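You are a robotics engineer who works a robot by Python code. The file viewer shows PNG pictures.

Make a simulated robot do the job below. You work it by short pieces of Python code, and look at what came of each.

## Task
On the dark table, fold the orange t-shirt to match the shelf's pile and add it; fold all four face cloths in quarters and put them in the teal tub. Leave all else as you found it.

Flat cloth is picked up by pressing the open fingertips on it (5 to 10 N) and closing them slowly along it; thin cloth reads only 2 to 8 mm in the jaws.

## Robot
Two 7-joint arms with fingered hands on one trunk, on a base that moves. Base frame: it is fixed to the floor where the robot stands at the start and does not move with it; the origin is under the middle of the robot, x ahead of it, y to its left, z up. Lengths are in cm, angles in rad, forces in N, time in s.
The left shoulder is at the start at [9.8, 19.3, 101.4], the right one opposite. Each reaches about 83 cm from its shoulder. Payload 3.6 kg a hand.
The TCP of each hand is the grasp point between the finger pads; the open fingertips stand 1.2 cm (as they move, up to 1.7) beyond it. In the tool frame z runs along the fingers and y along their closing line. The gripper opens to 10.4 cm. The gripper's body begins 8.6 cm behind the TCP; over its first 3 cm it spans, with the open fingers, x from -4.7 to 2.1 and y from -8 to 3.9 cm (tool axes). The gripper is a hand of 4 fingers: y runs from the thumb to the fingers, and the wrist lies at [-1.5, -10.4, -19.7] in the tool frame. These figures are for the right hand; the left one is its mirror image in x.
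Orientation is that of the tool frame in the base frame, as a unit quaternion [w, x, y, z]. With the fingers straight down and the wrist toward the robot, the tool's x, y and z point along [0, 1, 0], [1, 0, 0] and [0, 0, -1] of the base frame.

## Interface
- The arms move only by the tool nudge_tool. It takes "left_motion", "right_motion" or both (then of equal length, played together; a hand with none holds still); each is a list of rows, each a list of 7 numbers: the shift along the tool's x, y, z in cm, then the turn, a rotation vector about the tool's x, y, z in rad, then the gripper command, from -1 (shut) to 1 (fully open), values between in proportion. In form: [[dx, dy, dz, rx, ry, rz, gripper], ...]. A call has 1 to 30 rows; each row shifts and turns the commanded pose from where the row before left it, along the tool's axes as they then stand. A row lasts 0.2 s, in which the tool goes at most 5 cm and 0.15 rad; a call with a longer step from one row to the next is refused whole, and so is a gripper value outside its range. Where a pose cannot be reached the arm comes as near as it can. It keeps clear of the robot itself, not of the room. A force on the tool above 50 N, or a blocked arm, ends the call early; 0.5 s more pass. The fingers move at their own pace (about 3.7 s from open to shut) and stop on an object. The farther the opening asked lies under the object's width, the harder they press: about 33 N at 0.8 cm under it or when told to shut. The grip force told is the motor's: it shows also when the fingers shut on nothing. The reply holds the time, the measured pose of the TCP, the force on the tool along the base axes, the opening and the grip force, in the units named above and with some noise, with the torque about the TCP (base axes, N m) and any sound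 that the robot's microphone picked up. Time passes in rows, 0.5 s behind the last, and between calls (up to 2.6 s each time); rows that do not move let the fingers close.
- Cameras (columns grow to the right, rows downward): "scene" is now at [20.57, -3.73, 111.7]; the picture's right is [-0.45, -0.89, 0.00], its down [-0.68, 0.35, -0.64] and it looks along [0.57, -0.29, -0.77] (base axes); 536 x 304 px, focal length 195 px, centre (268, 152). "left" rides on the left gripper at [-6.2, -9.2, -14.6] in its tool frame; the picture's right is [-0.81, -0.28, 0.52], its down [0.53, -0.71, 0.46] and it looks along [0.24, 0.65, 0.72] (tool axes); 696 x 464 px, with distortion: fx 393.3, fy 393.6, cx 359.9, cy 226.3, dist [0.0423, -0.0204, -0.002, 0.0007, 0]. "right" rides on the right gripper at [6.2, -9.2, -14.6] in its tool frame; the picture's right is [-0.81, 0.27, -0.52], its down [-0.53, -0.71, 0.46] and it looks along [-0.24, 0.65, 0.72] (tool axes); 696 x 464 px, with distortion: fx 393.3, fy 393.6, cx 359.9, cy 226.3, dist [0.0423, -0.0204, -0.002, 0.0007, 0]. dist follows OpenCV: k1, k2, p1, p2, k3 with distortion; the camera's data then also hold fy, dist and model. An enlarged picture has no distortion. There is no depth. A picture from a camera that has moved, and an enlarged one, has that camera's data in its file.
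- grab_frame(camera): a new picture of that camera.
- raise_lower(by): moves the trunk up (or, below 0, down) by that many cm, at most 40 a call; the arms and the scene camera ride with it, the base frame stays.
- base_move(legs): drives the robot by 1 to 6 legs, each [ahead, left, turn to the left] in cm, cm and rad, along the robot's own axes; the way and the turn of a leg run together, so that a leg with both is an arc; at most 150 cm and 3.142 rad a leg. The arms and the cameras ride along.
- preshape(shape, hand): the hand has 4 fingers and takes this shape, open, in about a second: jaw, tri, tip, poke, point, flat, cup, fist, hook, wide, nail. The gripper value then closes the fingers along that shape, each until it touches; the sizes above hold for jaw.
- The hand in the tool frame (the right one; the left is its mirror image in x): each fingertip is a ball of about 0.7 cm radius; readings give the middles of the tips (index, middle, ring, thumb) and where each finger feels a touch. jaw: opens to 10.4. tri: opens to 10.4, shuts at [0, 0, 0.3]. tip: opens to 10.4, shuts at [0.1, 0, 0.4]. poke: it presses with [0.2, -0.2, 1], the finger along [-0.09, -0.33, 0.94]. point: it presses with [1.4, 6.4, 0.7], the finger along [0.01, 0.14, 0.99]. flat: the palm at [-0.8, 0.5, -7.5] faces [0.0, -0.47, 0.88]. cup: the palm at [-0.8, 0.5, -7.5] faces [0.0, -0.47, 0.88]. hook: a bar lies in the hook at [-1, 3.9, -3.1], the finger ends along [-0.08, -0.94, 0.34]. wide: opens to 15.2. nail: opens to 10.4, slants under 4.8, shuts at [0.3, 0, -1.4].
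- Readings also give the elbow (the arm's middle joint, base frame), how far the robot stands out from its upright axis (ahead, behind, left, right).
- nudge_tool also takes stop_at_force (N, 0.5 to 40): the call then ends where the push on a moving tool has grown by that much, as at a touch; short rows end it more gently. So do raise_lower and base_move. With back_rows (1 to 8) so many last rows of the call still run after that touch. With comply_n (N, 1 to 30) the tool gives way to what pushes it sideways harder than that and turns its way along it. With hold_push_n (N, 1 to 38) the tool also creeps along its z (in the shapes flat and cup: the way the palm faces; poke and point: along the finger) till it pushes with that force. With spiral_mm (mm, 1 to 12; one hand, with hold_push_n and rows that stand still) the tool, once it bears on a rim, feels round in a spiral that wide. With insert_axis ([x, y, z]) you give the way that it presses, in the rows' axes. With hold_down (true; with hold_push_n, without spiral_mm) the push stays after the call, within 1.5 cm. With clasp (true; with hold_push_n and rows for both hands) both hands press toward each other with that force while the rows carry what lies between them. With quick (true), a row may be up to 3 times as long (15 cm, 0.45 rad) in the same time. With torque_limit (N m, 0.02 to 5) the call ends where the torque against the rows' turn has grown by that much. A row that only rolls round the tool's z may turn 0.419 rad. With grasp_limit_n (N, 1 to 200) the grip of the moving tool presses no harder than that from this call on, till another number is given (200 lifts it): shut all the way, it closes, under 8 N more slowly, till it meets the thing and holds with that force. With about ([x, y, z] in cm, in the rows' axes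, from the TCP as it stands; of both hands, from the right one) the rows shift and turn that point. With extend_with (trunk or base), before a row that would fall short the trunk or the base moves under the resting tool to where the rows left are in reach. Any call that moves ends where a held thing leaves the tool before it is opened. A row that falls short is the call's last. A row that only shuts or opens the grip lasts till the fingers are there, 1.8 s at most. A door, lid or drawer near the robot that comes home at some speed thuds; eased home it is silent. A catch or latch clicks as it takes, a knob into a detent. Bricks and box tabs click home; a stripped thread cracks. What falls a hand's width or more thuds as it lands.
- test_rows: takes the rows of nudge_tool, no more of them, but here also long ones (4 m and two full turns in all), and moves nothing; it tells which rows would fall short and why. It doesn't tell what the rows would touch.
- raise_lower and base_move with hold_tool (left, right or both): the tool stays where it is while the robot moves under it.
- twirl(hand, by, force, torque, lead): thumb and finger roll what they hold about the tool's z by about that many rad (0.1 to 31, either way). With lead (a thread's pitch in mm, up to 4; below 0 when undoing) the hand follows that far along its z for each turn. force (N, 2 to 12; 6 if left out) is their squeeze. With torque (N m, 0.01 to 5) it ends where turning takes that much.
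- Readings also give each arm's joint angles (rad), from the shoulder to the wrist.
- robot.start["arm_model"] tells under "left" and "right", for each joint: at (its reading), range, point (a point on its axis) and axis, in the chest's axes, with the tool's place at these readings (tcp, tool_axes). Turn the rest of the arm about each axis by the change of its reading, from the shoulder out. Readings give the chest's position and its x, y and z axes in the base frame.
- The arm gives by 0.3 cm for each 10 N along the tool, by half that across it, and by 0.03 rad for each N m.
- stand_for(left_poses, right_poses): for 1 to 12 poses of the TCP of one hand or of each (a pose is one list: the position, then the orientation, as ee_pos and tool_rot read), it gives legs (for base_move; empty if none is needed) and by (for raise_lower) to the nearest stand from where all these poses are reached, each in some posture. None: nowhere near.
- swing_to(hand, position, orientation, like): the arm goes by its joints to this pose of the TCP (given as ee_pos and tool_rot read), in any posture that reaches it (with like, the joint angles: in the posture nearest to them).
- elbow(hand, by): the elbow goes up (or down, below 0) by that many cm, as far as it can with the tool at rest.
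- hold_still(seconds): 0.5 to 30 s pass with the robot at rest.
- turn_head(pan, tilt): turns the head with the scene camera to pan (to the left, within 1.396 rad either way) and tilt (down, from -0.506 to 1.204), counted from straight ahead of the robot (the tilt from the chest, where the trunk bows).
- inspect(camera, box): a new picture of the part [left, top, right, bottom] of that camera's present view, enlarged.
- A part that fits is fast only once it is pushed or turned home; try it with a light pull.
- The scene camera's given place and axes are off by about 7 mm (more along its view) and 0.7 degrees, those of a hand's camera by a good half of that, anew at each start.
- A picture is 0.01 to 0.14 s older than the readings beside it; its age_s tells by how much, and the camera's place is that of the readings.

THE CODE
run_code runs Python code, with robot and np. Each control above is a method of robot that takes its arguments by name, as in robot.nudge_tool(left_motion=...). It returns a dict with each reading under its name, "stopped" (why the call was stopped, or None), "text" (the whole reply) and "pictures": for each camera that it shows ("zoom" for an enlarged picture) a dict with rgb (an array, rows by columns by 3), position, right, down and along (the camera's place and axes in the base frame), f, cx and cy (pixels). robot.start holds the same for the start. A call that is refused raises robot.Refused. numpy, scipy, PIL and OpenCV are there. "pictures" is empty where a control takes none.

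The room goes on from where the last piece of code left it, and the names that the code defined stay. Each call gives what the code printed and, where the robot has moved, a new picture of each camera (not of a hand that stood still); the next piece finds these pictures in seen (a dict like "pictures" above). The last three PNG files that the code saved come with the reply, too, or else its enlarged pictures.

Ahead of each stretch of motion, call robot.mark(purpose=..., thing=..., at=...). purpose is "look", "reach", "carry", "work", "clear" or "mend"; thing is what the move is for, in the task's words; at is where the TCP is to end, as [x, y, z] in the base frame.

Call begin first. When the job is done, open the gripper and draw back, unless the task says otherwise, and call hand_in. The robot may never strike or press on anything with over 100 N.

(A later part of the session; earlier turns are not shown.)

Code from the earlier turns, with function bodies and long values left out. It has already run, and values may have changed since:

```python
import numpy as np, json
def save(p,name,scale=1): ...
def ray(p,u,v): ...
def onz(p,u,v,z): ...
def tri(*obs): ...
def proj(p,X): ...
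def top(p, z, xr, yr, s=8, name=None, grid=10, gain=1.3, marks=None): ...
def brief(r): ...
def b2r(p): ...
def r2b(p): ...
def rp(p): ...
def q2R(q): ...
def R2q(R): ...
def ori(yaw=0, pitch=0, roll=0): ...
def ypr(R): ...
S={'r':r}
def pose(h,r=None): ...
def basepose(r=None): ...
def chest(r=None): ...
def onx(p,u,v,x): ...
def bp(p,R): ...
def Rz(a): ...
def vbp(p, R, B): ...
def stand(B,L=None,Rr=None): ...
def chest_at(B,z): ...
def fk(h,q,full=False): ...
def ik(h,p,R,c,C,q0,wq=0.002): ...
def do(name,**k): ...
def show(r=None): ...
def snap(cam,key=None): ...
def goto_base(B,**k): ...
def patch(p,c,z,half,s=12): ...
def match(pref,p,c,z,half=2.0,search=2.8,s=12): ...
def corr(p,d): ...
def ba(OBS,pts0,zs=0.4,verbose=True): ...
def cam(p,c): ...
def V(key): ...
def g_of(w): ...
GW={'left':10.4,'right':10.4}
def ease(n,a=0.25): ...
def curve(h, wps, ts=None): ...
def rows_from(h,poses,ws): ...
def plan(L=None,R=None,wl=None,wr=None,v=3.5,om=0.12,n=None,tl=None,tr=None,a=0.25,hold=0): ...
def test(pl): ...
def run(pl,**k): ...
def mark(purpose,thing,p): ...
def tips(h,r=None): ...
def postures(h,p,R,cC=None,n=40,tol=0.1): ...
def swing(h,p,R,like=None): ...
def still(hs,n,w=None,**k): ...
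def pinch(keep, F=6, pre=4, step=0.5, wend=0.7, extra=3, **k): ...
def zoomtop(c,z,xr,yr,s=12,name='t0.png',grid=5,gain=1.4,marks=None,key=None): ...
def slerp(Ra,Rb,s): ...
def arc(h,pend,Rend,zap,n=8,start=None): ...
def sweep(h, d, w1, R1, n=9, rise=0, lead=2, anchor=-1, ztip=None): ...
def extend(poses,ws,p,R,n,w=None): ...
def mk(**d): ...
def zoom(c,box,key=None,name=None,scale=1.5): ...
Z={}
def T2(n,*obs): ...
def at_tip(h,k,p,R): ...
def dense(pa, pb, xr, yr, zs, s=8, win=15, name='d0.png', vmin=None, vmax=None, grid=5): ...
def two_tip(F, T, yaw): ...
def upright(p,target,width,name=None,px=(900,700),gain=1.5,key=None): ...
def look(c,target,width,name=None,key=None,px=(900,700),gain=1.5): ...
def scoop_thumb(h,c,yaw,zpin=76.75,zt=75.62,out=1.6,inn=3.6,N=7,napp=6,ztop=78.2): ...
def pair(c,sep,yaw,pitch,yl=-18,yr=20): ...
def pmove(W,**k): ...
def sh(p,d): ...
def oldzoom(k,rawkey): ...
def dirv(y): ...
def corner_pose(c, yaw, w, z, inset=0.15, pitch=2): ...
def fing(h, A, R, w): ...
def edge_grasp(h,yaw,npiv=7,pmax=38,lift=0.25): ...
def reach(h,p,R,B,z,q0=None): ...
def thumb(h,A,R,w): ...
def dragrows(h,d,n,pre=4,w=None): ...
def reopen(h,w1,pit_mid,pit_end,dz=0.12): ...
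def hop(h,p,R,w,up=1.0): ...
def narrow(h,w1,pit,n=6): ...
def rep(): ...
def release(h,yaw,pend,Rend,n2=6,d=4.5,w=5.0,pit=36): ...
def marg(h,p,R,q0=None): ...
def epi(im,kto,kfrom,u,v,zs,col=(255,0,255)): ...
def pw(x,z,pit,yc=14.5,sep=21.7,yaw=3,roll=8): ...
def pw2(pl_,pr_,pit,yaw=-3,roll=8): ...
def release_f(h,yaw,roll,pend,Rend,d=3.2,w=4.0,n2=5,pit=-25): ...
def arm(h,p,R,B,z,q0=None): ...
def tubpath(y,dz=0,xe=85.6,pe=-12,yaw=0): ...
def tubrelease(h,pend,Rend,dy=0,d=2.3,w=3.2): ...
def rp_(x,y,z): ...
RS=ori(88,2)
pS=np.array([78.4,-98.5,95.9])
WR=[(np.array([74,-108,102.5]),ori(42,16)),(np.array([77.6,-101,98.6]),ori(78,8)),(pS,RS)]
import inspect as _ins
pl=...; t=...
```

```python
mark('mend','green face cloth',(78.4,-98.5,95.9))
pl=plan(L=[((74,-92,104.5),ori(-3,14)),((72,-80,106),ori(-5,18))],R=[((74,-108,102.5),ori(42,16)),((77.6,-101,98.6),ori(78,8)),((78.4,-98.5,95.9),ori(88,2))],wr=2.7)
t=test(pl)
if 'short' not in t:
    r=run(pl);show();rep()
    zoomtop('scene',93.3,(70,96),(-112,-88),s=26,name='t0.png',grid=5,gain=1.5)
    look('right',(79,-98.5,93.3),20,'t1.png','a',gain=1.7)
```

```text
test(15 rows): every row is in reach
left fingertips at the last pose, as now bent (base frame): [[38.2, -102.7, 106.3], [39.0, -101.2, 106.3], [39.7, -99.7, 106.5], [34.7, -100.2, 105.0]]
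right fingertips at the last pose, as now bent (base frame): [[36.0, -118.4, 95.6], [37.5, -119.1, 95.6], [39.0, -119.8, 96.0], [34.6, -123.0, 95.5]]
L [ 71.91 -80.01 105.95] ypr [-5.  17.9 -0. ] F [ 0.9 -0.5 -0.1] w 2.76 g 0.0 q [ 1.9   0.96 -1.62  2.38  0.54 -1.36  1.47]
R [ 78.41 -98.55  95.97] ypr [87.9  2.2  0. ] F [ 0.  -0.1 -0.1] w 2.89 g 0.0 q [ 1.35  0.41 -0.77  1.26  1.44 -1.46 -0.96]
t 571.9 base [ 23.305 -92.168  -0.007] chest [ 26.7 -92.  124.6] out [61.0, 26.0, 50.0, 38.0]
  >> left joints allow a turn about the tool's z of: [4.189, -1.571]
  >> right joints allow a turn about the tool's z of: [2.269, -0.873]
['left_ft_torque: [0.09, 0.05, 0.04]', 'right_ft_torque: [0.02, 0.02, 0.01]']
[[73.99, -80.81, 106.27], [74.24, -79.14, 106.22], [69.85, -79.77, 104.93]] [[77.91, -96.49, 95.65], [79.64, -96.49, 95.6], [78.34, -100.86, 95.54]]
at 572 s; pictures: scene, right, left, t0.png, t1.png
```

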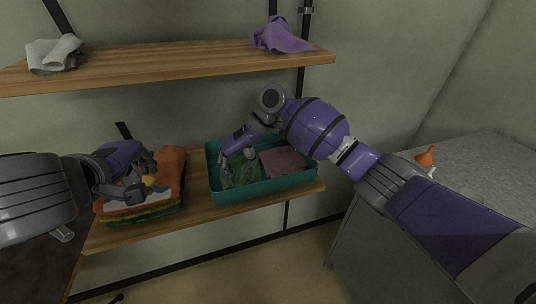

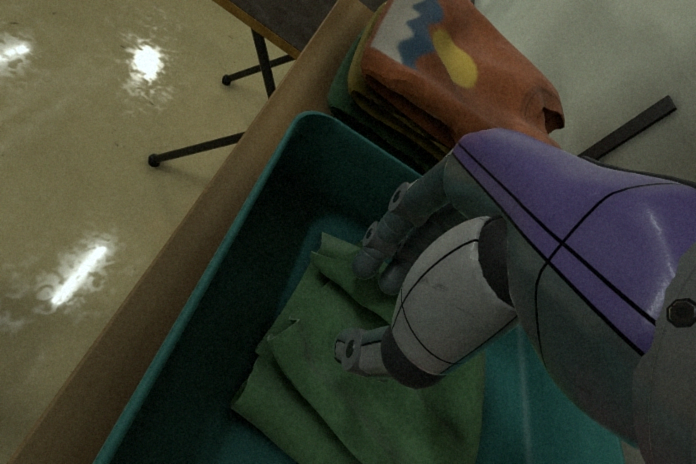

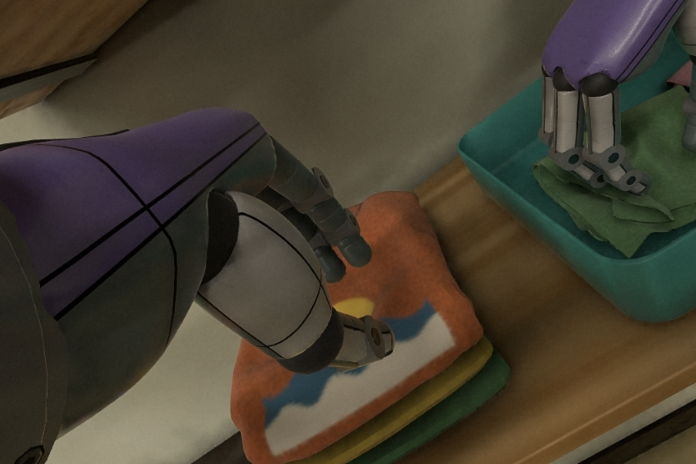

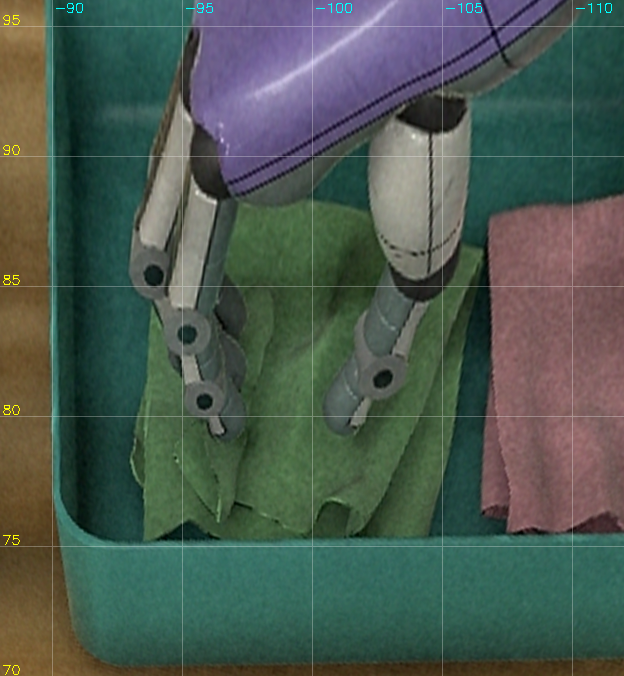

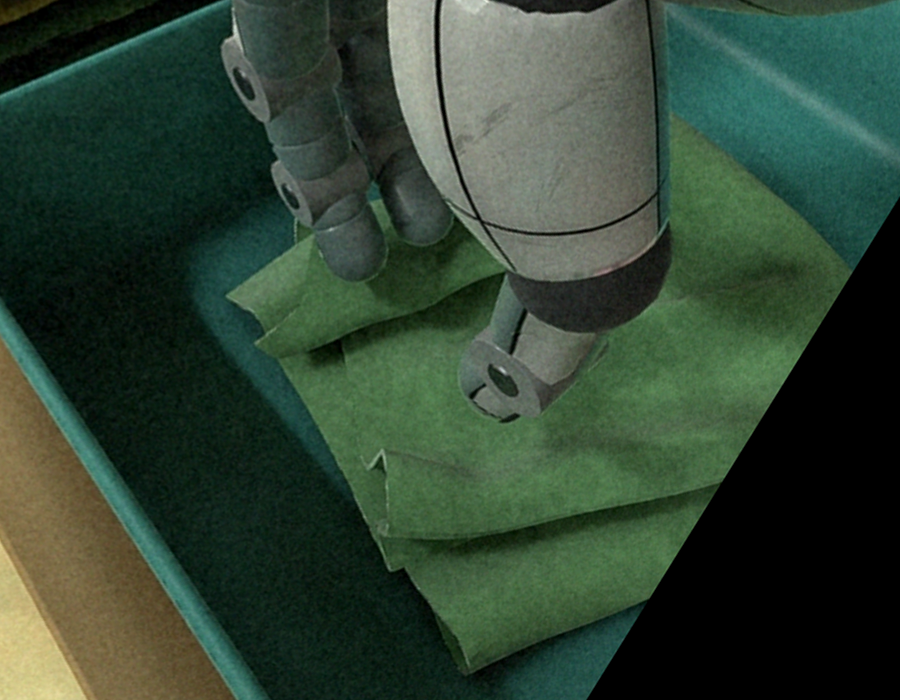

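```python
look('left',(79,-97,93.3),18,'t0.png','b',gain=1.8)
look('right',(77,-97.5,93.3),10,'t1.png','a',gain=2.0)
print(T2)
```

```text
<function T2 at 0x7fbe991a65c0>
at 572 s; pictures: t0.png, t1.png
```

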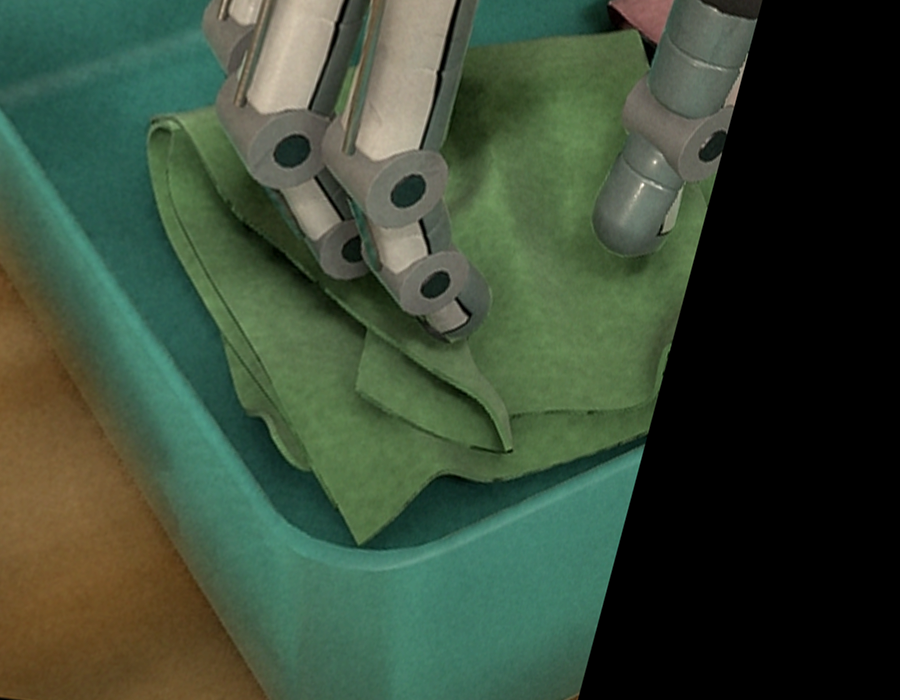

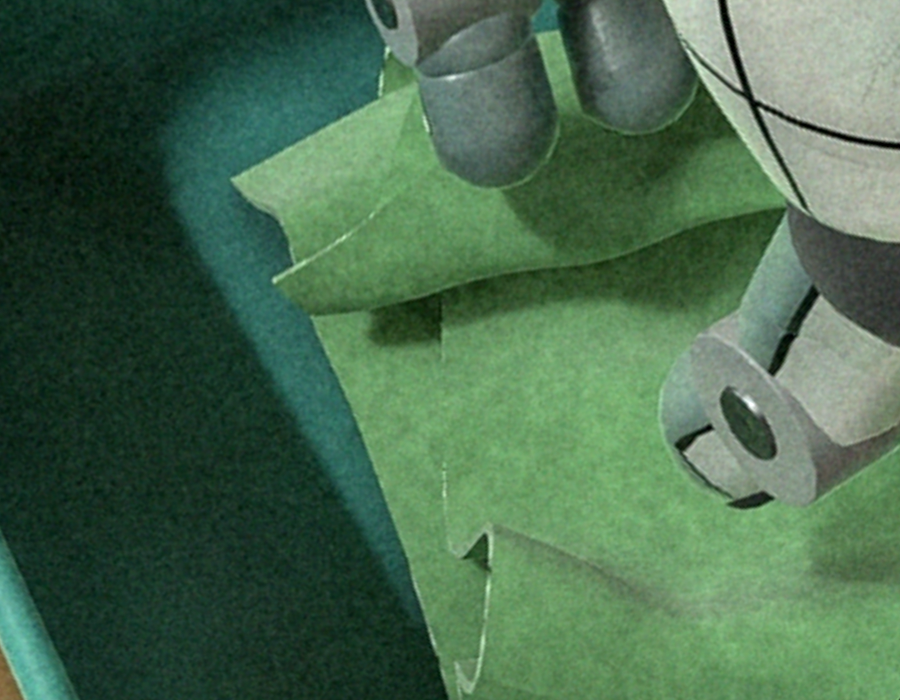

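```python
mark('mend','green face cloth',(78.4,-98.5,93.8))
rows=[[0,0,0,0,0,0,g_of(2.7)]]*8
for w in np.linspace(2.7,8.1,13)[1:]: rows.append([0,0,0,0,0,0,g_of(w)])
rows+=[[0,0,0,0,0,0,g_of(8.1)]]*2
r=do('nudge_tool',right_motion=rows,hold_push_n=4);GW['right']=8.1
show();rep()
zoomtop('scene',93.0,(70,96),(-112,-88),s=26,name='t0.png',grid=5,gain=1.5)
look('right',(79,-98.5,93.0),20,'t1.png','a',gain=1.8)
look('left',(79,-97,93.0),18,'t2.png','b',gain=1.8)
```

```text
L [ 71.9  -80.05 105.93] ypr [-5.  17.8 -0.1] F [ 1.  -0.7 -0.2] w 2.76 g 0.0 q [ 1.9   0.96 -1.62  2.38  0.54 -1.36  1.47]
R [ 78.43 -98.5   93.76] ypr [87.6  1.8 -0.1] F [-0.4 -0.9  4.3] w 8.27 g 0.1 q [ 1.32  0.4  -0.78  1.24  1.42 -1.42 -0.99]
t 577.6 base [ 23.305 -92.168  -0.007] chest [ 26.7 -92.  124.6] out [61.0, 26.0, 50.0, 37.0]
  >> left_mean force: [0.65, -0.88, -0.07]
  >> right_mean force: [0.08, 0.11, 1.98]
  >> right joints allow a turn about the tool's z of: [2.967, -0.873]
['left_ft_torque: [0.1, 0.04, 0.06]', 'right_ft_torque: [-0.2, 0.11, -0.01]']
[[73.97, -80.85, 106.25], [74.23, -79.18, 106.2], [69.83, -79.81, 104.92]] [[78.03, -93.62, 93.51], [79.75, -93.87, 93.61], [78.25, -103.59, 93.33]]
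at 578 s; pictures: scene, right, t0.png, t1.png, t2.png
```

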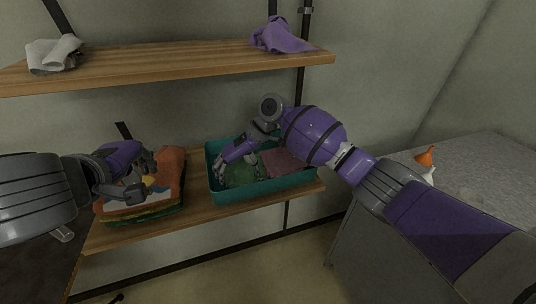

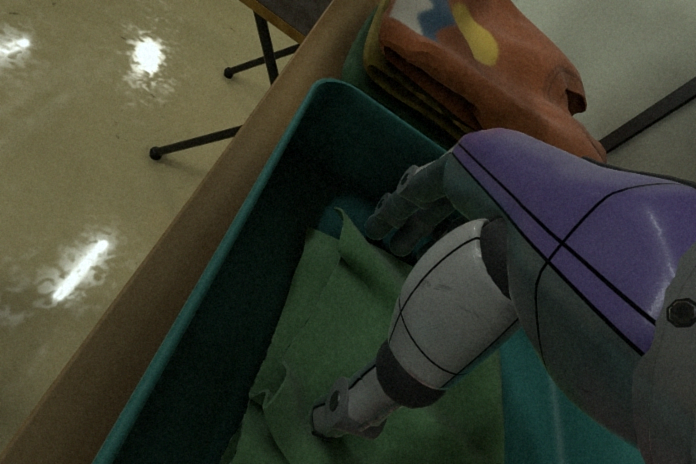

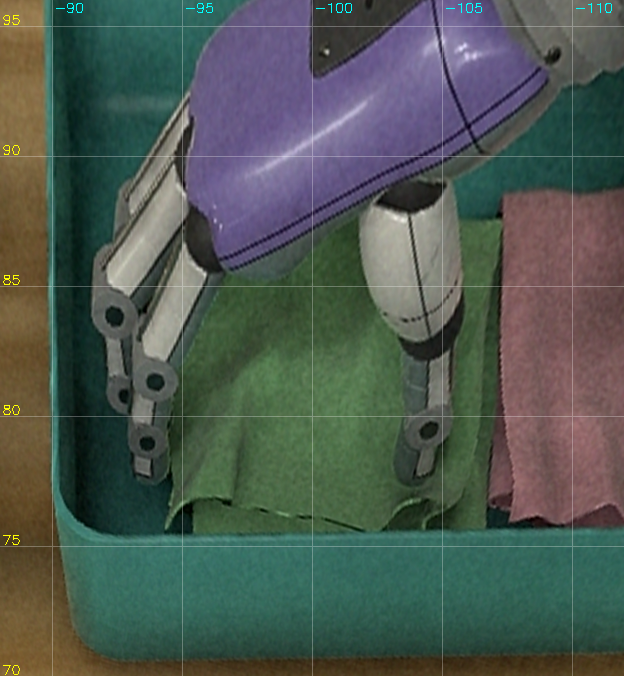

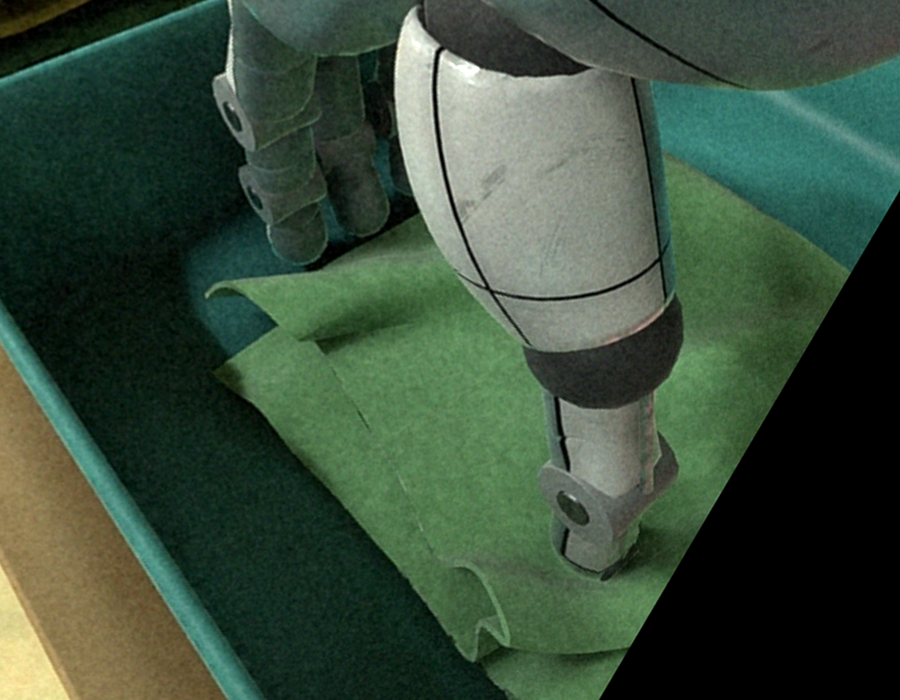

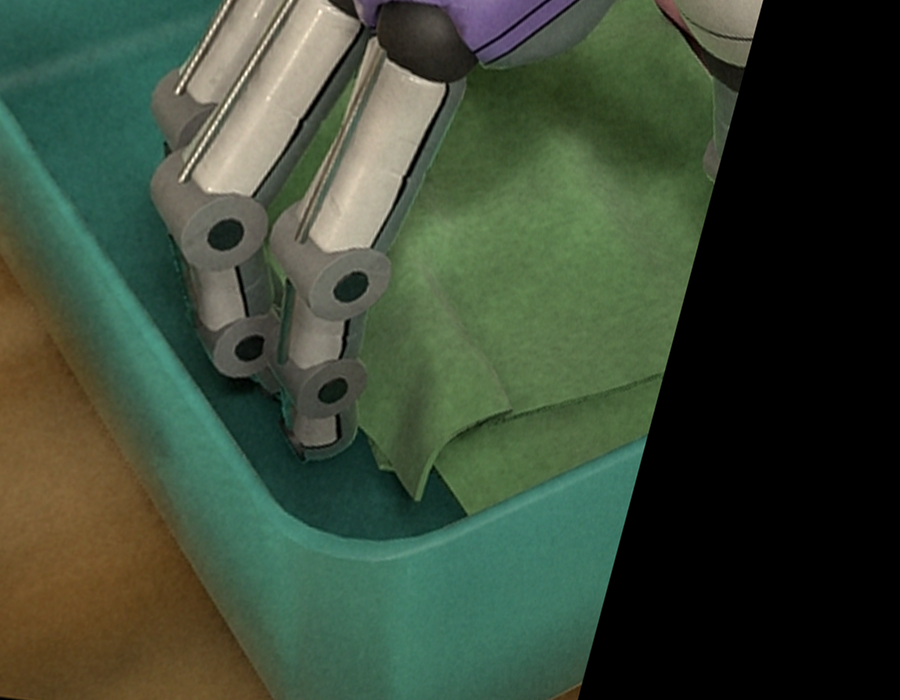

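```python
print(S['r']['text'])
look('scene',(86,-71,126),24,'t0.png','a',gain=1.3)
look('scene',(86,-114,126),24,'t1.png','b',gain=1.5)
B=basepose()
for z in (124.7,131,136):
  for pit in (20,35,50,65):
    print(z,pit,'L',arm('left',np.array([81,-71.4,127.]),ori(0,pit),B,z))
    print(z,pit,'R',arm('right',np.array([80.5,-119,126.5]),ori(0,pit),B,z))
```

```text
t: 577.6
left_ee_pos: [36.47, -101.23, 105.93]
left_tool_rot: [0.132, 0.843, 0.515, 0.08]
left_contact_force: [0.7, -1.0, -0.2]
left_mean force: [0.65, -0.88, -0.07]
left_ft_torque: [0.1, 0.04, 0.06]
left_width: 2.76
left_grip_force: 0.0
left_shape: jaw
left_fingertips: [[-0.61, 2.13, 0.35], [1.07, 2.22, 0.43], [2.81, 2.24, 0.11], [0.06, -2.29, 0.33]]
left_joint angles: [1.895, 0.962, -1.623, 2.381, 0.541, -1.36, 1.473]
left_elbow: [27.2, -64.0, 122.9]
right_ee_pos: [35.58, -120.78, 93.76]
right_tool_rot: [0.004, 0.212, 0.977, 0.015]
right_contact_force: [-0.7, -0.7, 4.3]
right_mean force: [0.08, 0.11, 1.98]
right_ft_torque: [-0.2, 0.11, -0.01]
right_width: 8.27
right_grip_force: 0.1
right_shape: jaw
right_fingertips: [[0.61, 4.85, 0.4], [-1.12, 4.67, 0.3], [-2.79, 4.85, 0.02], [-0.03, -5.11, 0.27]]
right_joint angles: [1.319, 0.396, -0.778, 1.239, 1.419, -1.424, -0.993]
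right_elbow: [3.8, -132.9, 108.5]
right joints allow a turn about the tool's z of: [2.967, -0.873]
trunk travel left (down, up): [-46.6, 7.0]
robot x, y, heading: [-13.11, -94.16, -0.393]
stands out: [61.0, 26.0, 50.0, 37.0]
chest position: [-9.91, -95.3, 124.63]
chest axes: [[0.8611, -0.3606, -0.3583], [0.3863, 0.9224, 0.0001], [0.3305, -0.1385, 0.9336]]
head pan, tilt: [-0.298, 0.7]
124.7 20 L ep 0.0 er 0.0 d 40.9 marg 0.67 elbow [ 47. -49. 131.] wrist [ 64.4 -69.9 142. ]
124.7 20 R ep 0.0 er 0.0 d 41.4 marg 0.31 elbow [  51. -132.  118.] wrist [  63.9 -120.5  141.5]
124.7 35 L ep 0.0 er 0.0 d 36.0 marg 0.45 elbow [ 45. -47. 129.] wrist [ 61.1 -69.9 137.2]
124.7 35 R ep 0.0 er 0.0 d 36.6 marg 0.48 elbow [  47. -134.  115.] wrist [  60.6 -120.5  136.7]
124.7 50 L ep 0.0 er 0.0 d 32.4 marg 0.31 elbow [ 44. -46. 127.] wrist [ 59.2 -69.9 131.7]
124.7 50 R ep 0.0 er 0.0 d 33.2 marg 0.34 elbow [  44. -134.  110.] wrist [  58.7 -120.5  131.2]
124.7 65 L ep 0.0 er 0.0 d 31.1 marg 0.26 elbow [ 43. -46. 124.] wrist [ 58.7 -69.9 125.9]
124.7 65 R ep 0.0 er 0.0 d 32.0 marg 0.29 elbow [  45. -121.  100.] wrist [  58.2 -120.5  125.4]
131 20 L ep 0.0 er 0.0 d 40.2 marg 0.64 elbow [ 46. -49. 135.] wrist [ 64.4 -69.9 142. ]
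131 20 R ep 0.0 er 0.0 d 40.8 marg 0.44 elbow [  47. -132.  121.] wrist [  63.9 -120.5  141.5]
131 35 L ep 0.0 er 0.0 d 35.9 marg 0.45 elbow [ 44. -47. 134.] wrist [ 61.1 -69.9 137.2]
131 35 R ep 0.0 er 0.0 d 36.6 marg 0.48 elbow [  44. -132.  116.] wrist [  60.6 -120.5  136.7]
131 50 L ep 0.0 er 0.0 d 33.3 marg 0.35 elbow [ 42. -46. 131.] wrist [ 59.2 -69.9 131.7]
131 50 R ep 0.0 er 0.0 d 34.2 marg 0.38 elbow [  43. -124.  107.] wrist [  58.7 -120.5  131.2]
131 65 L ep 0.0 er 0.0 d 33.2 marg 0.34 elbow [ 42. -46. 129.] wrist [ 58.7 -69.9 125.9]
131 65 R ep 0.0 er 0.0 d 34.1 marg 0.38 elbow [  41. -114.  103.] wrist [  58.2 -120.5  125.4]
136 20 L ep 0.0 er 0.0 d 39.4 marg 0.60 elbow [ 45. -49. 139.] wrist [ 64.4 -69.9 142. ]
136 20 R ep 0.0 er 0.0 d 40.0 marg 0.51 elbow [  46. -131.  122.] wrist [  63.9 -120.5  141.5]
136 35 L ep 0.0 er 0.0 d 35.6 marg 0.44 elbow [ 43. -47. 137.] wrist [ 61.1 -69.9 137.2]
136 35 R ep 0.0 er 0.0 d 36.4 marg 0.47 elbow [  42. -131.  117.] wrist [  60.6 -120.5  136.7]
136 50 L ep 0.0 er 0.0 d 33.8 marg 0.37 elbow [ 42. -46. 135.] wrist [ 59.2 -69.9 131.7]
136 50 R ep 0.0 er 0.0 d 34.7 marg 0.40 elbow [  38. -128.  112.] wrist [  58.7 -120.5  131.2]
136 65 L ep 0.0 er 0.0 d 34.5 marg 0.40 elbow [ 43. -47. 133.] wrist [ 58.7 -69.9 125.9]
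136 65 R ep 0.0 er 0.0 d 35.5 marg 0.39 elbow [  38. -112.  107.] wrist [  58.2 -120.5  125.4]
at 578 s; pictures: t0.png, t1.png
```

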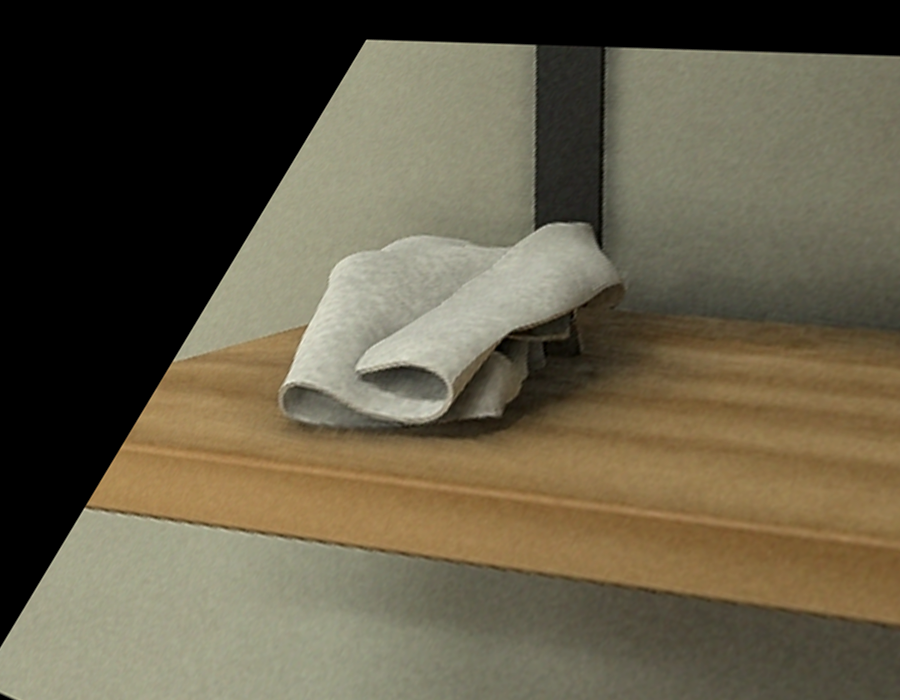

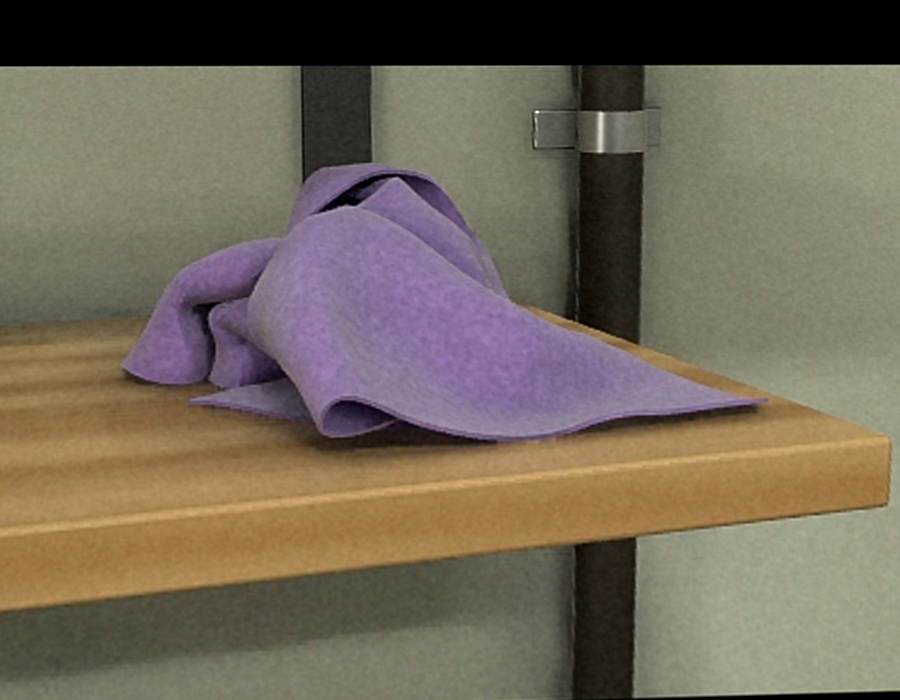

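```python
mark('reach','purple face cloth',(75,-118.3,130))
W=[((78.4,-98.6,96.6),ori(87,3)),((77.4,-101,99.0),ori(77,9)),((73.8,-108,102.8),ori(42,17)),((70.5,-114.5,107),ori(12,22)),((69,-117,116),ori(3,26)),((70,-118,125.5),ori(0,23)),((75,-118.3,130),ori(0,16))]
pl=plan(R=W,wr=lambda s: 8.1 if s<0.12 else max(5.0,8.1-(s-0.12)*8),v=4.0,om=0.13)
f=curve('right',W)
print([np.round((f(s)[0]+f(s)[1]@[-1.5,-10.4,-19.7]),1).tolist() for s in np.linspace(0,1,14)])
t=test(pl)
if 'short' not in t:
    r=run(pl);show();rep()
    zoomtop('scene',93.0,(70,96),(-124,-88),s=22,name='t0.png',grid=5,gain=1.5)
    zoomtop('right',125.2,(74,96),(-126,-102),s=32,name='t1.png',grid=2,gain=1.7)
    look('right',(82,-116,125.5),20,'t2.png','a',gain=1.7)
```

```text
[[79.4, -109.6, 113.1], [78.1, -111.5, 116.4], [74.5, -115.2, 117.2], [70.5, -117.3, 117.8], [66.5, -118.7, 118.2], [62.7, -119.7, 118.7], [59.0, -120.1, 119.4], [55.8, -120.1, 120.4], [53.5, -119.6, 122.2], [51.8, -119.7, 126.4], [51.3, -119.5, 131.2], [52.0, -119.6, 136.7], [54.0, -119.6, 141.6], [59.6, -119.8, 146.1]]
test(25 rows): every row is in reach
right fingertips at the last pose, as now bent (base frame): [[29.6, -139.2, 130.7], [28.8, -140.8, 130.6], [28.2, -142.3, 131.0], [20.5, -136.2, 128.0]]
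L [ 71.93 -80.02 105.89] ypr [-5.  17.8  0. ] F [ 0.9 -0.7 -0.2] w 2.76 g 0.0 q [ 1.9   0.96 -1.62  2.38  0.54 -1.36  1.47]
R [  75.03 -118.41  129.68] ypr [ 0.1 15.8  0.2] F [-0.5 -1.2  0.4] w 4.94 g 0.0 q [ 1.79  0.89 -0.56  1.92  1.04 -1.8   0.64]
t 583.1 base [ 23.305 -92.168  -0.007] chest [ 26.7 -92.  124.6] out [57.0, 26.0, 50.0, 50.0]
  >> right joints allow a turn about the tool's z of: [2.618, -2.094]
['left_ft_torque: [0.11, 0.03, 0.05]', 'right_ft_torque: [0.12, -0.03, 0.09]']
[[74.0, -80.81, 106.21], [74.26, -79.15, 106.16], [69.86, -79.77, 104.88]] [[78.17, -117.86, 130.19], [78.19, -119.48, 130.21], [71.97, -118.38, 128.57]]
at 583 s; pictures: scene, right, t0.png, t1.png, t2.png
```

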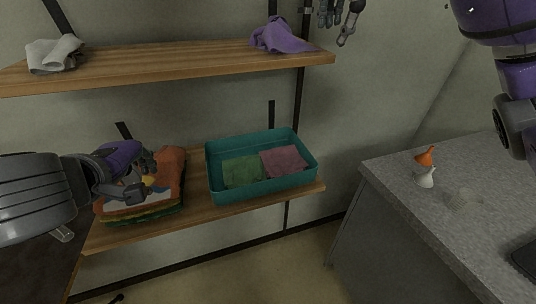

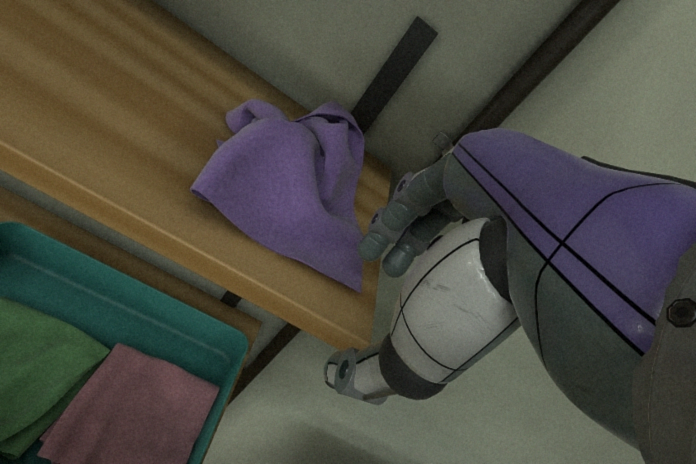

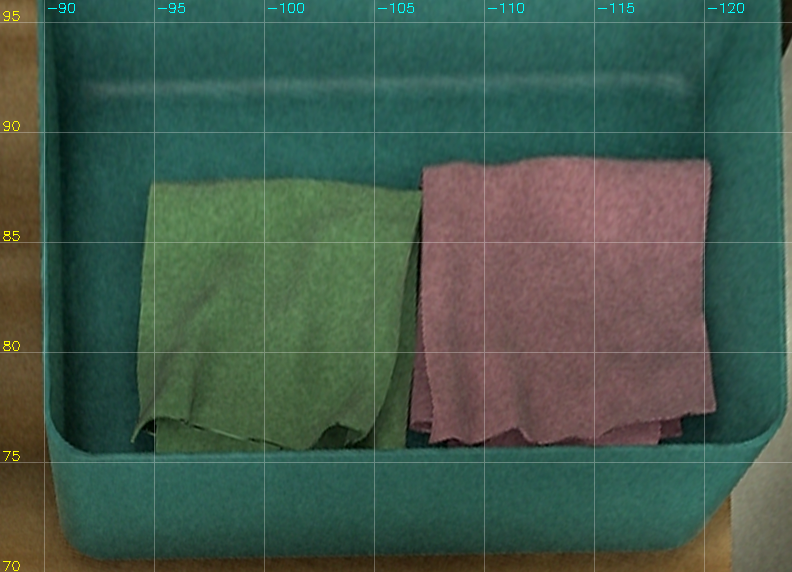

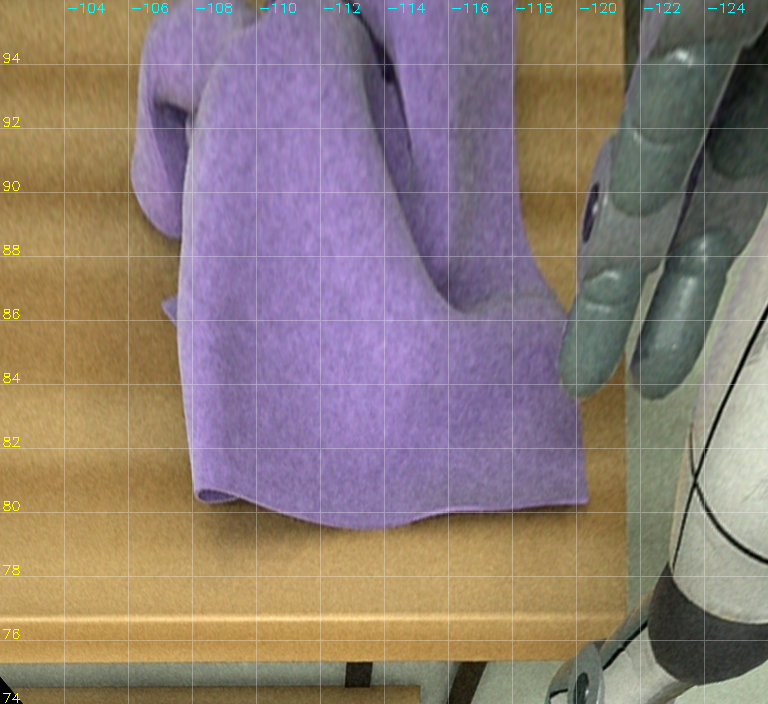

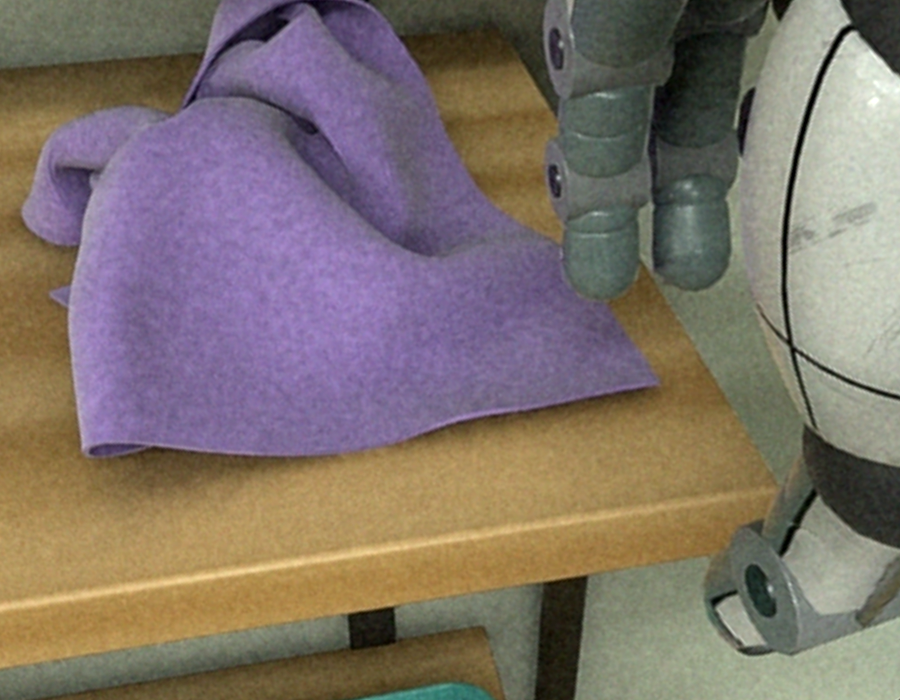

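```python
X=T2('corner',('a',658,385,1),('b',766,401,1))
print(onz(Z['a'],400,540,124.9),onz(Z['a'],700,500,124.9))
R=ori(0,12);A=np.array([82.3,-118.2,126.7])
mark('reach','purple face cloth',fing('right',A,R,6.0))
pl=plan(R=[(fing('right',A+[-1.2,0,1.6],R,6.0),ori(0,13)),(fing('right',A,R,6.0),R)],wr=6.0,v=2.0)
t=test(pl)
if 'short' not in t and abs(X[0]-80.2)<0.8 and abs(X[1]+120.2)<0.6:
    r=run(pl);rep()
    mark('work','purple face cloth',pose('right')[0]+[-5,0,-0.8])
    ps,ws=dragrows('right',[-5.0,0,0],10,pre=5)
    r=run(mk(right=(ps,ws)),hold_push_n=3.5);show();rep()
    look('right',(77,-118,125.2),14,'t2.png','a',gain=1.7)
    look('scene',(77,-118,125.2),16,'t1.png','b',gain=1.5)
```

```text
corner [  80.16 -120.23  125.29] [0.0, 0.0]
[  77.143 -114.046  124.9  ] [  77.025 -120.049  124.9  ]
test(4 rows): every row is in reach
right fingertips at the last pose, as now bent (base frame): [[31.6, -139.5, 126.6], [31.0, -141.1, 126.6], [30.3, -142.7, 127.0], [25.6, -137.7, 125.4]]
['left_ft_torque: [0.1, 0.01, 0.05]', 'right_ft_torque: [0.06, 0.0, 0.05]']
[[74.04, -80.8, 106.26], [74.3, -79.13, 106.21], [69.9, -79.76, 104.93]] [[82.31, -117.33, 126.68], [82.27, -119.01, 126.79], [74.96, -117.95, 125.3]]
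L [ 71.95 -79.99 105.93] ypr [-5.  17.8 -0.1] F [ 0.8 -0.6 -0.4] w 2.76 g 0.0 q [ 1.9   0.96 -1.62  2.38  0.54 -1.36  1.47]
R [  73.88 -117.94  125.39] ypr [ 0.2 13.   0.1] F [ 1.3 -0.5  6.3] w 6.11 g 0.1 q [ 1.67  0.93 -0.54  2.02  1.05 -1.79  0.69]
t 587.9 base [ 23.305 -92.168  -0.007] chest [ 26.7 -92.  124.6] out [57.0, 26.0, 50.0, 51.0]
  >> right joints allow a turn about the tool's z of: [2.618, -2.793]
['left_ft_torque: [0.07, 0.0, 0.04]', 'right_ft_torque: [-0.11, -0.21, 0.06]']
[[74.02, -80.78, 106.25], [74.28, -79.12, 106.2], [69.88, -79.75, 104.92]] [[77.58, -117.35, 125.79], [77.54, -119.03, 125.9], [70.24, -117.95, 124.24]]
at 588 s; pictures: scene, right, t2.png, t1.png
```

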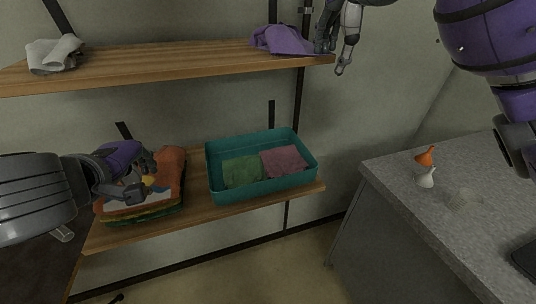

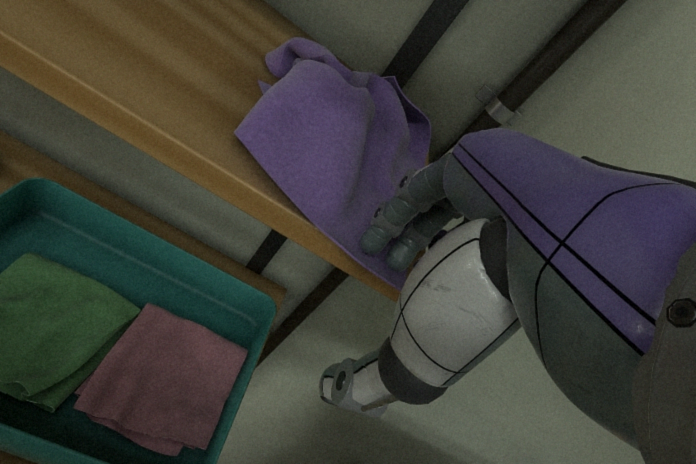

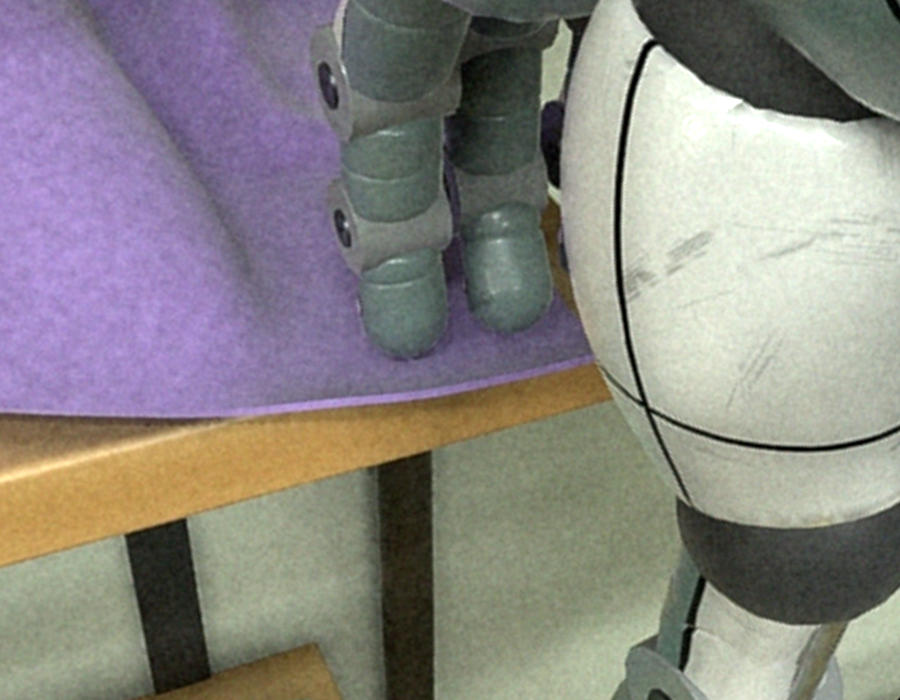

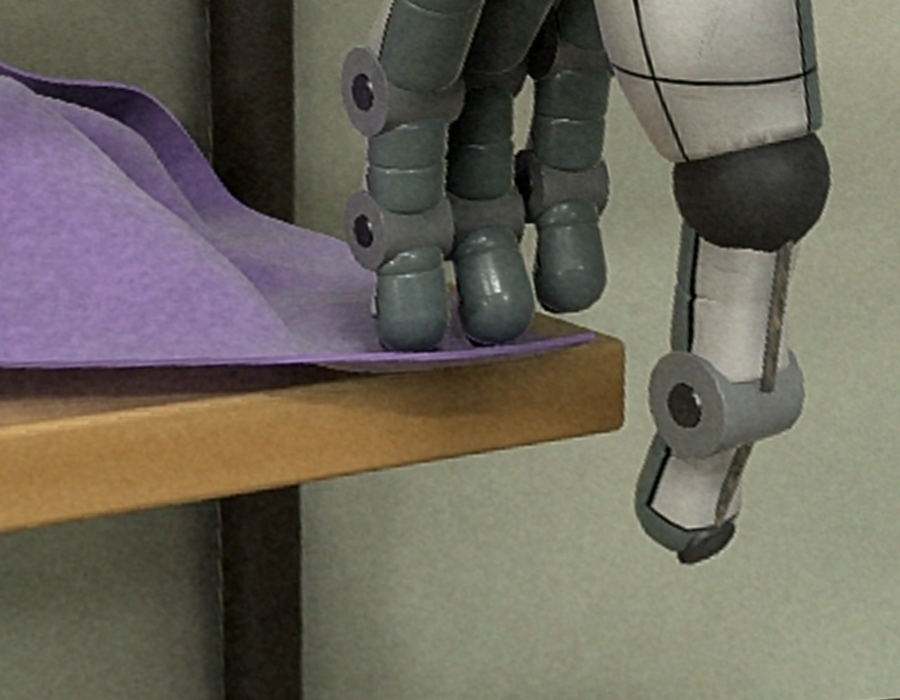

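```python
for u,v in ((300,410),(400,398),(500,381),(590,361)): print(onz(Z['a'],u,v,125.1),onz(Z['a'],u,v,125.3))
print(onz(Z['a'],100,447,124.9),onz(Z['a'],200,425,124.9))
for u,v in ((400,356),(500,349),(594,337)): print(onz(Z['b'],u,v,125.1),onz(Z['b'],u,v,125.3))
```

```text
[  76.599 -115.428  125.1  ] [  76.358 -115.365  125.3  ]
[  76.297 -116.897  125.1  ] [  76.06  -116.811  125.3  ]
[  76.101 -118.45   125.1  ] [  75.867 -118.34   125.3  ]
[  76.026 -119.947  125.1  ] [  75.794 -119.814  125.3  ]
[  77.14  -112.546  124.9  ] [  77.072 -114.014  124.9  ]
[  77.424 -117.218  125.1  ] [  76.703 -116.803  125.3  ]
[  76.962 -119.027  125.1  ] [  76.25  -118.577  125.3  ]
[  76.878 -121.011  125.1  ] [  76.167 -120.524  125.3  ]
at 588 s; pictures: none, as the robot has not moved
```

```python
p,R=pose('right')
mark('reach','purple face cloth',p)
ps=[(p+[0.1,0,0.6],R),(p+[0.7,0,0.8],R),(p+[1.25,0,0.5],R)]
r=run(mk(right=(ps,[6.0]*3)))
ps,ws=dragrows('right',[-1.4,0,0],4,pre=3)
r=run(mk(right=(ps,ws)),hold_push_n=3.5);show();rep()
look('right',(77,-118,125.2),14,'t2.png','a',gain=1.7)
look('scene',(77,-118,125.2),16,'t1.png','b',gain=1.5)
```

```text
L [ 71.95 -80.   105.95] ypr [-5.  17.8 -0.1] F [ 1.  -0.6 -0.3] w 2.76 g 0.0 q [ 1.9   0.96 -1.62  2.38  0.54 -1.36  1.47]
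R [  73.87 -117.9   125.35] ypr [ 0.3 12.9  0.2] F [ 1.  -0.1  5.2] w 6.19 g 0.1 q [ 1.67  0.93 -0.54  2.02  1.05 -1.79  0.69]
t 591.0 base [ 23.305 -92.168  -0.007] chest [ 26.7 -92.  124.6] out [57.0, 26.0, 50.0, 51.0]
  >> right joints allow a turn about the tool's z of: [2.618, -2.793]
['left_ft_torque: [0.09, 0.03, 0.03]', 'right_ft_torque: [-0.07, -0.16, 0.08]']
[[74.03, -80.79, 106.27], [74.28, -79.13, 106.22], [69.88, -79.76, 104.94]] [[77.58, -117.3, 125.75], [77.79, -118.99, 125.82], [70.24, -117.92, 124.21]]
at 591 s; pictures: scene, t2.png, t1.png
```

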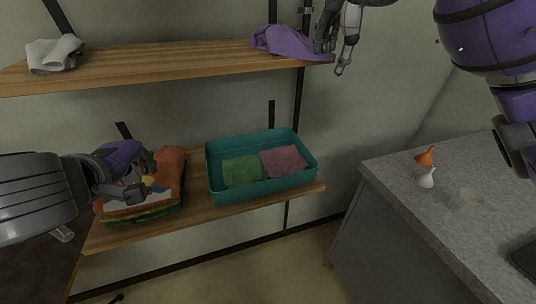

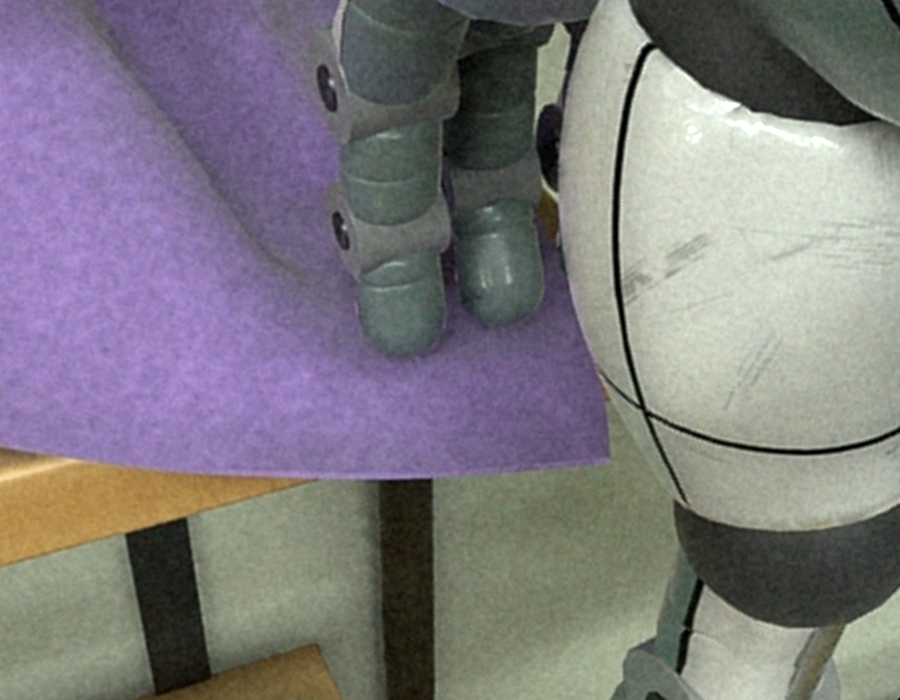

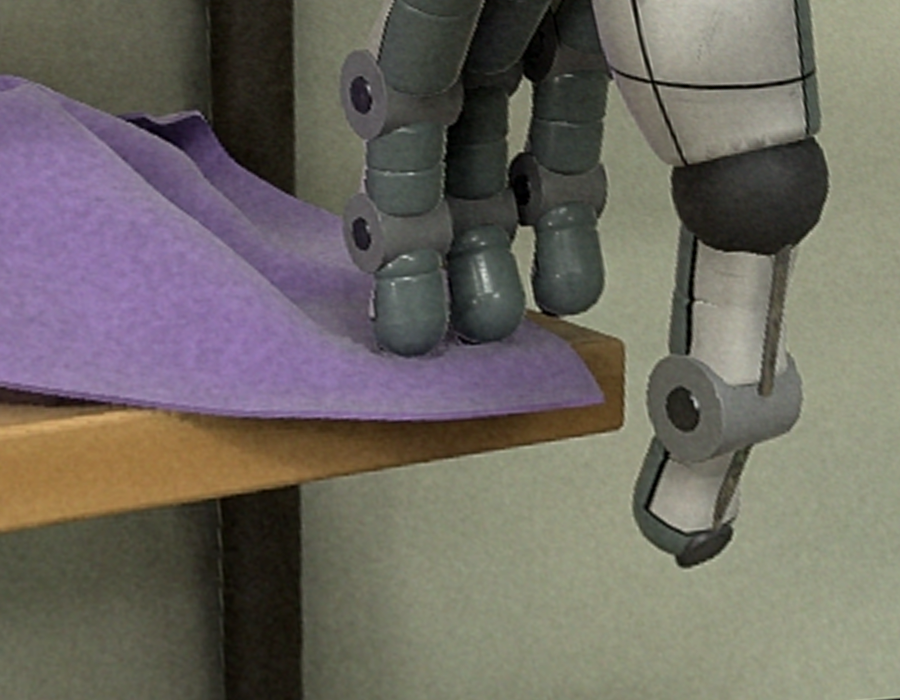

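```python
X=T2('corner',('a',608,460,1),('b',603,404,1))
def edge_grasp2(h,yaw,npiv=7,pmax=48,lift=0.25,back=0.25):
    A=tips(h)[:2].mean(0)+[0,0,-0.03];p0=ypr(pose(h)[1])[1];y0=ypr(pose(h)[1])[0];w=GW[h];poses=[];ws=[];d=dirv(yaw)
    n=int(np.ceil((w-1.3)/0.5));N=max(n+2,npiv+3);e=ease(npiv)
    for i in range(1,N+1):
        s=e[min(i,npiv)-1];wi=w-(w-1.3)*max(0,i-(N-n))/n
        R=ori(y0+(yaw-y0)*s,p0+(pmax-p0)*s);poses.append((fing(h,A-d*back*s,R,wi),R));ws.append(wi)
    for pit,dz in ((pmax-6,0.02),(pmax-14,0.06),(26,0.15),(21,lift),(20,lift),(20,lift)):
        R=ori(yaw,pit);poses.append((fing(h,A-d*(back+0.05)+[0,0,dz],R,0.5),R));ws.append(0)
    return poses,ws
ps,ws=edge_grasp2('right',0)
for (p,R),w in list(zip(ps,ws)): print(w.__round__(1),(p+R@[0,-(max(w,0.1)/2+0.75),0.3]).round(1),end=' | ')
pl=mk(right=(ps,ws));t=test(pl)
if 'short' not in t and X[2]>123.8:
    mark('reach','purple face cloth',ps[-1][0])
    r=run(pl,grasp_limit_n=20);show();rep()
    look('right',(77,-118,125.2),14,'t2.png','a',gain=1.7)
    look('scene',(77,-118,125.2),16,'t1.png','b',gain=1.5)
```

```text
corner [  74.31 -119.42  124.62] [0.03, 0.03]
6.0 [  70.4 -117.9  123.9] | 6.0 [  70.6 -117.9  123.1] | 5.5 [  71.3 -117.9  122.6] | 5.1 [  72.  -117.9  122.2] | 4.6 [  72.8 -117.9  121.9] | 4.1 [  73.5 -117.9  121.8] | 3.6 [  73.9 -117.9  122. ] | 3.2 [  74.3 -117.9  122.3] | 2.7 [  74.6 -117.9  122.7] | 2.2 [  74.9 -117.9  123. ] | 1.8 [  75.2 -117.9  123.4] | 1.3 [  75.5 -117.9  123.7] | 0 [  76.  -117.9  124.6] | 0 [  75.9 -117.9  124.9] | 0 [  75.7 -117.9  125.2] | 0 [  75.7 -117.9  125.4] | 0 [  75.7 -117.9  125.5] | 0 [  75.7 -117.9  125.5] | test(18 rows): every row is in reach
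right fingertips at the last pose, as now bent (base frame): [[29.8, -138.8, 126.6], [29.4, -140.5, 126.7], [28.4, -141.9, 127.0], [22.9, -136.6, 124.2]]
L [ 71.96 -80.01 105.97] ypr [-5.  17.8 -0.1] F [ 1.  -0.6 -0.6] w 2.76 g 0.0 q [ 1.9   0.96 -1.62  2.38  0.54 -1.36  1.47]
R [  76.28 -117.88  125.84] ypr [-0.  19.2 -0.1] F [-1.5 -0.5  1.8] w 0.0 g 20.0 q [ 1.63  0.92 -0.53  2.02  0.95 -1.69  0.67]
t 595.1 base [ 23.305 -92.168  -0.007] chest [ 26.7 -92.  124.6] out [57.0, 26.0, 50.0, 51.0]
  >> right joints allow a turn about the tool's z of: [2.618, -3.316]
['left_ft_torque: [0.07, 0.0, 0.05]', 'right_ft_torque: [0.09, -0.05, 0.11]']
[[74.03, -80.8, 106.29], [74.29, -79.14, 106.24], [69.89, -79.76, 104.96]] [[76.56, -117.25, 125.52], [77.02, -119.03, 125.81], [75.95, -118.26, 125.46]]
at 595 s; pictures: scene, right, t2.png, t1.png
```

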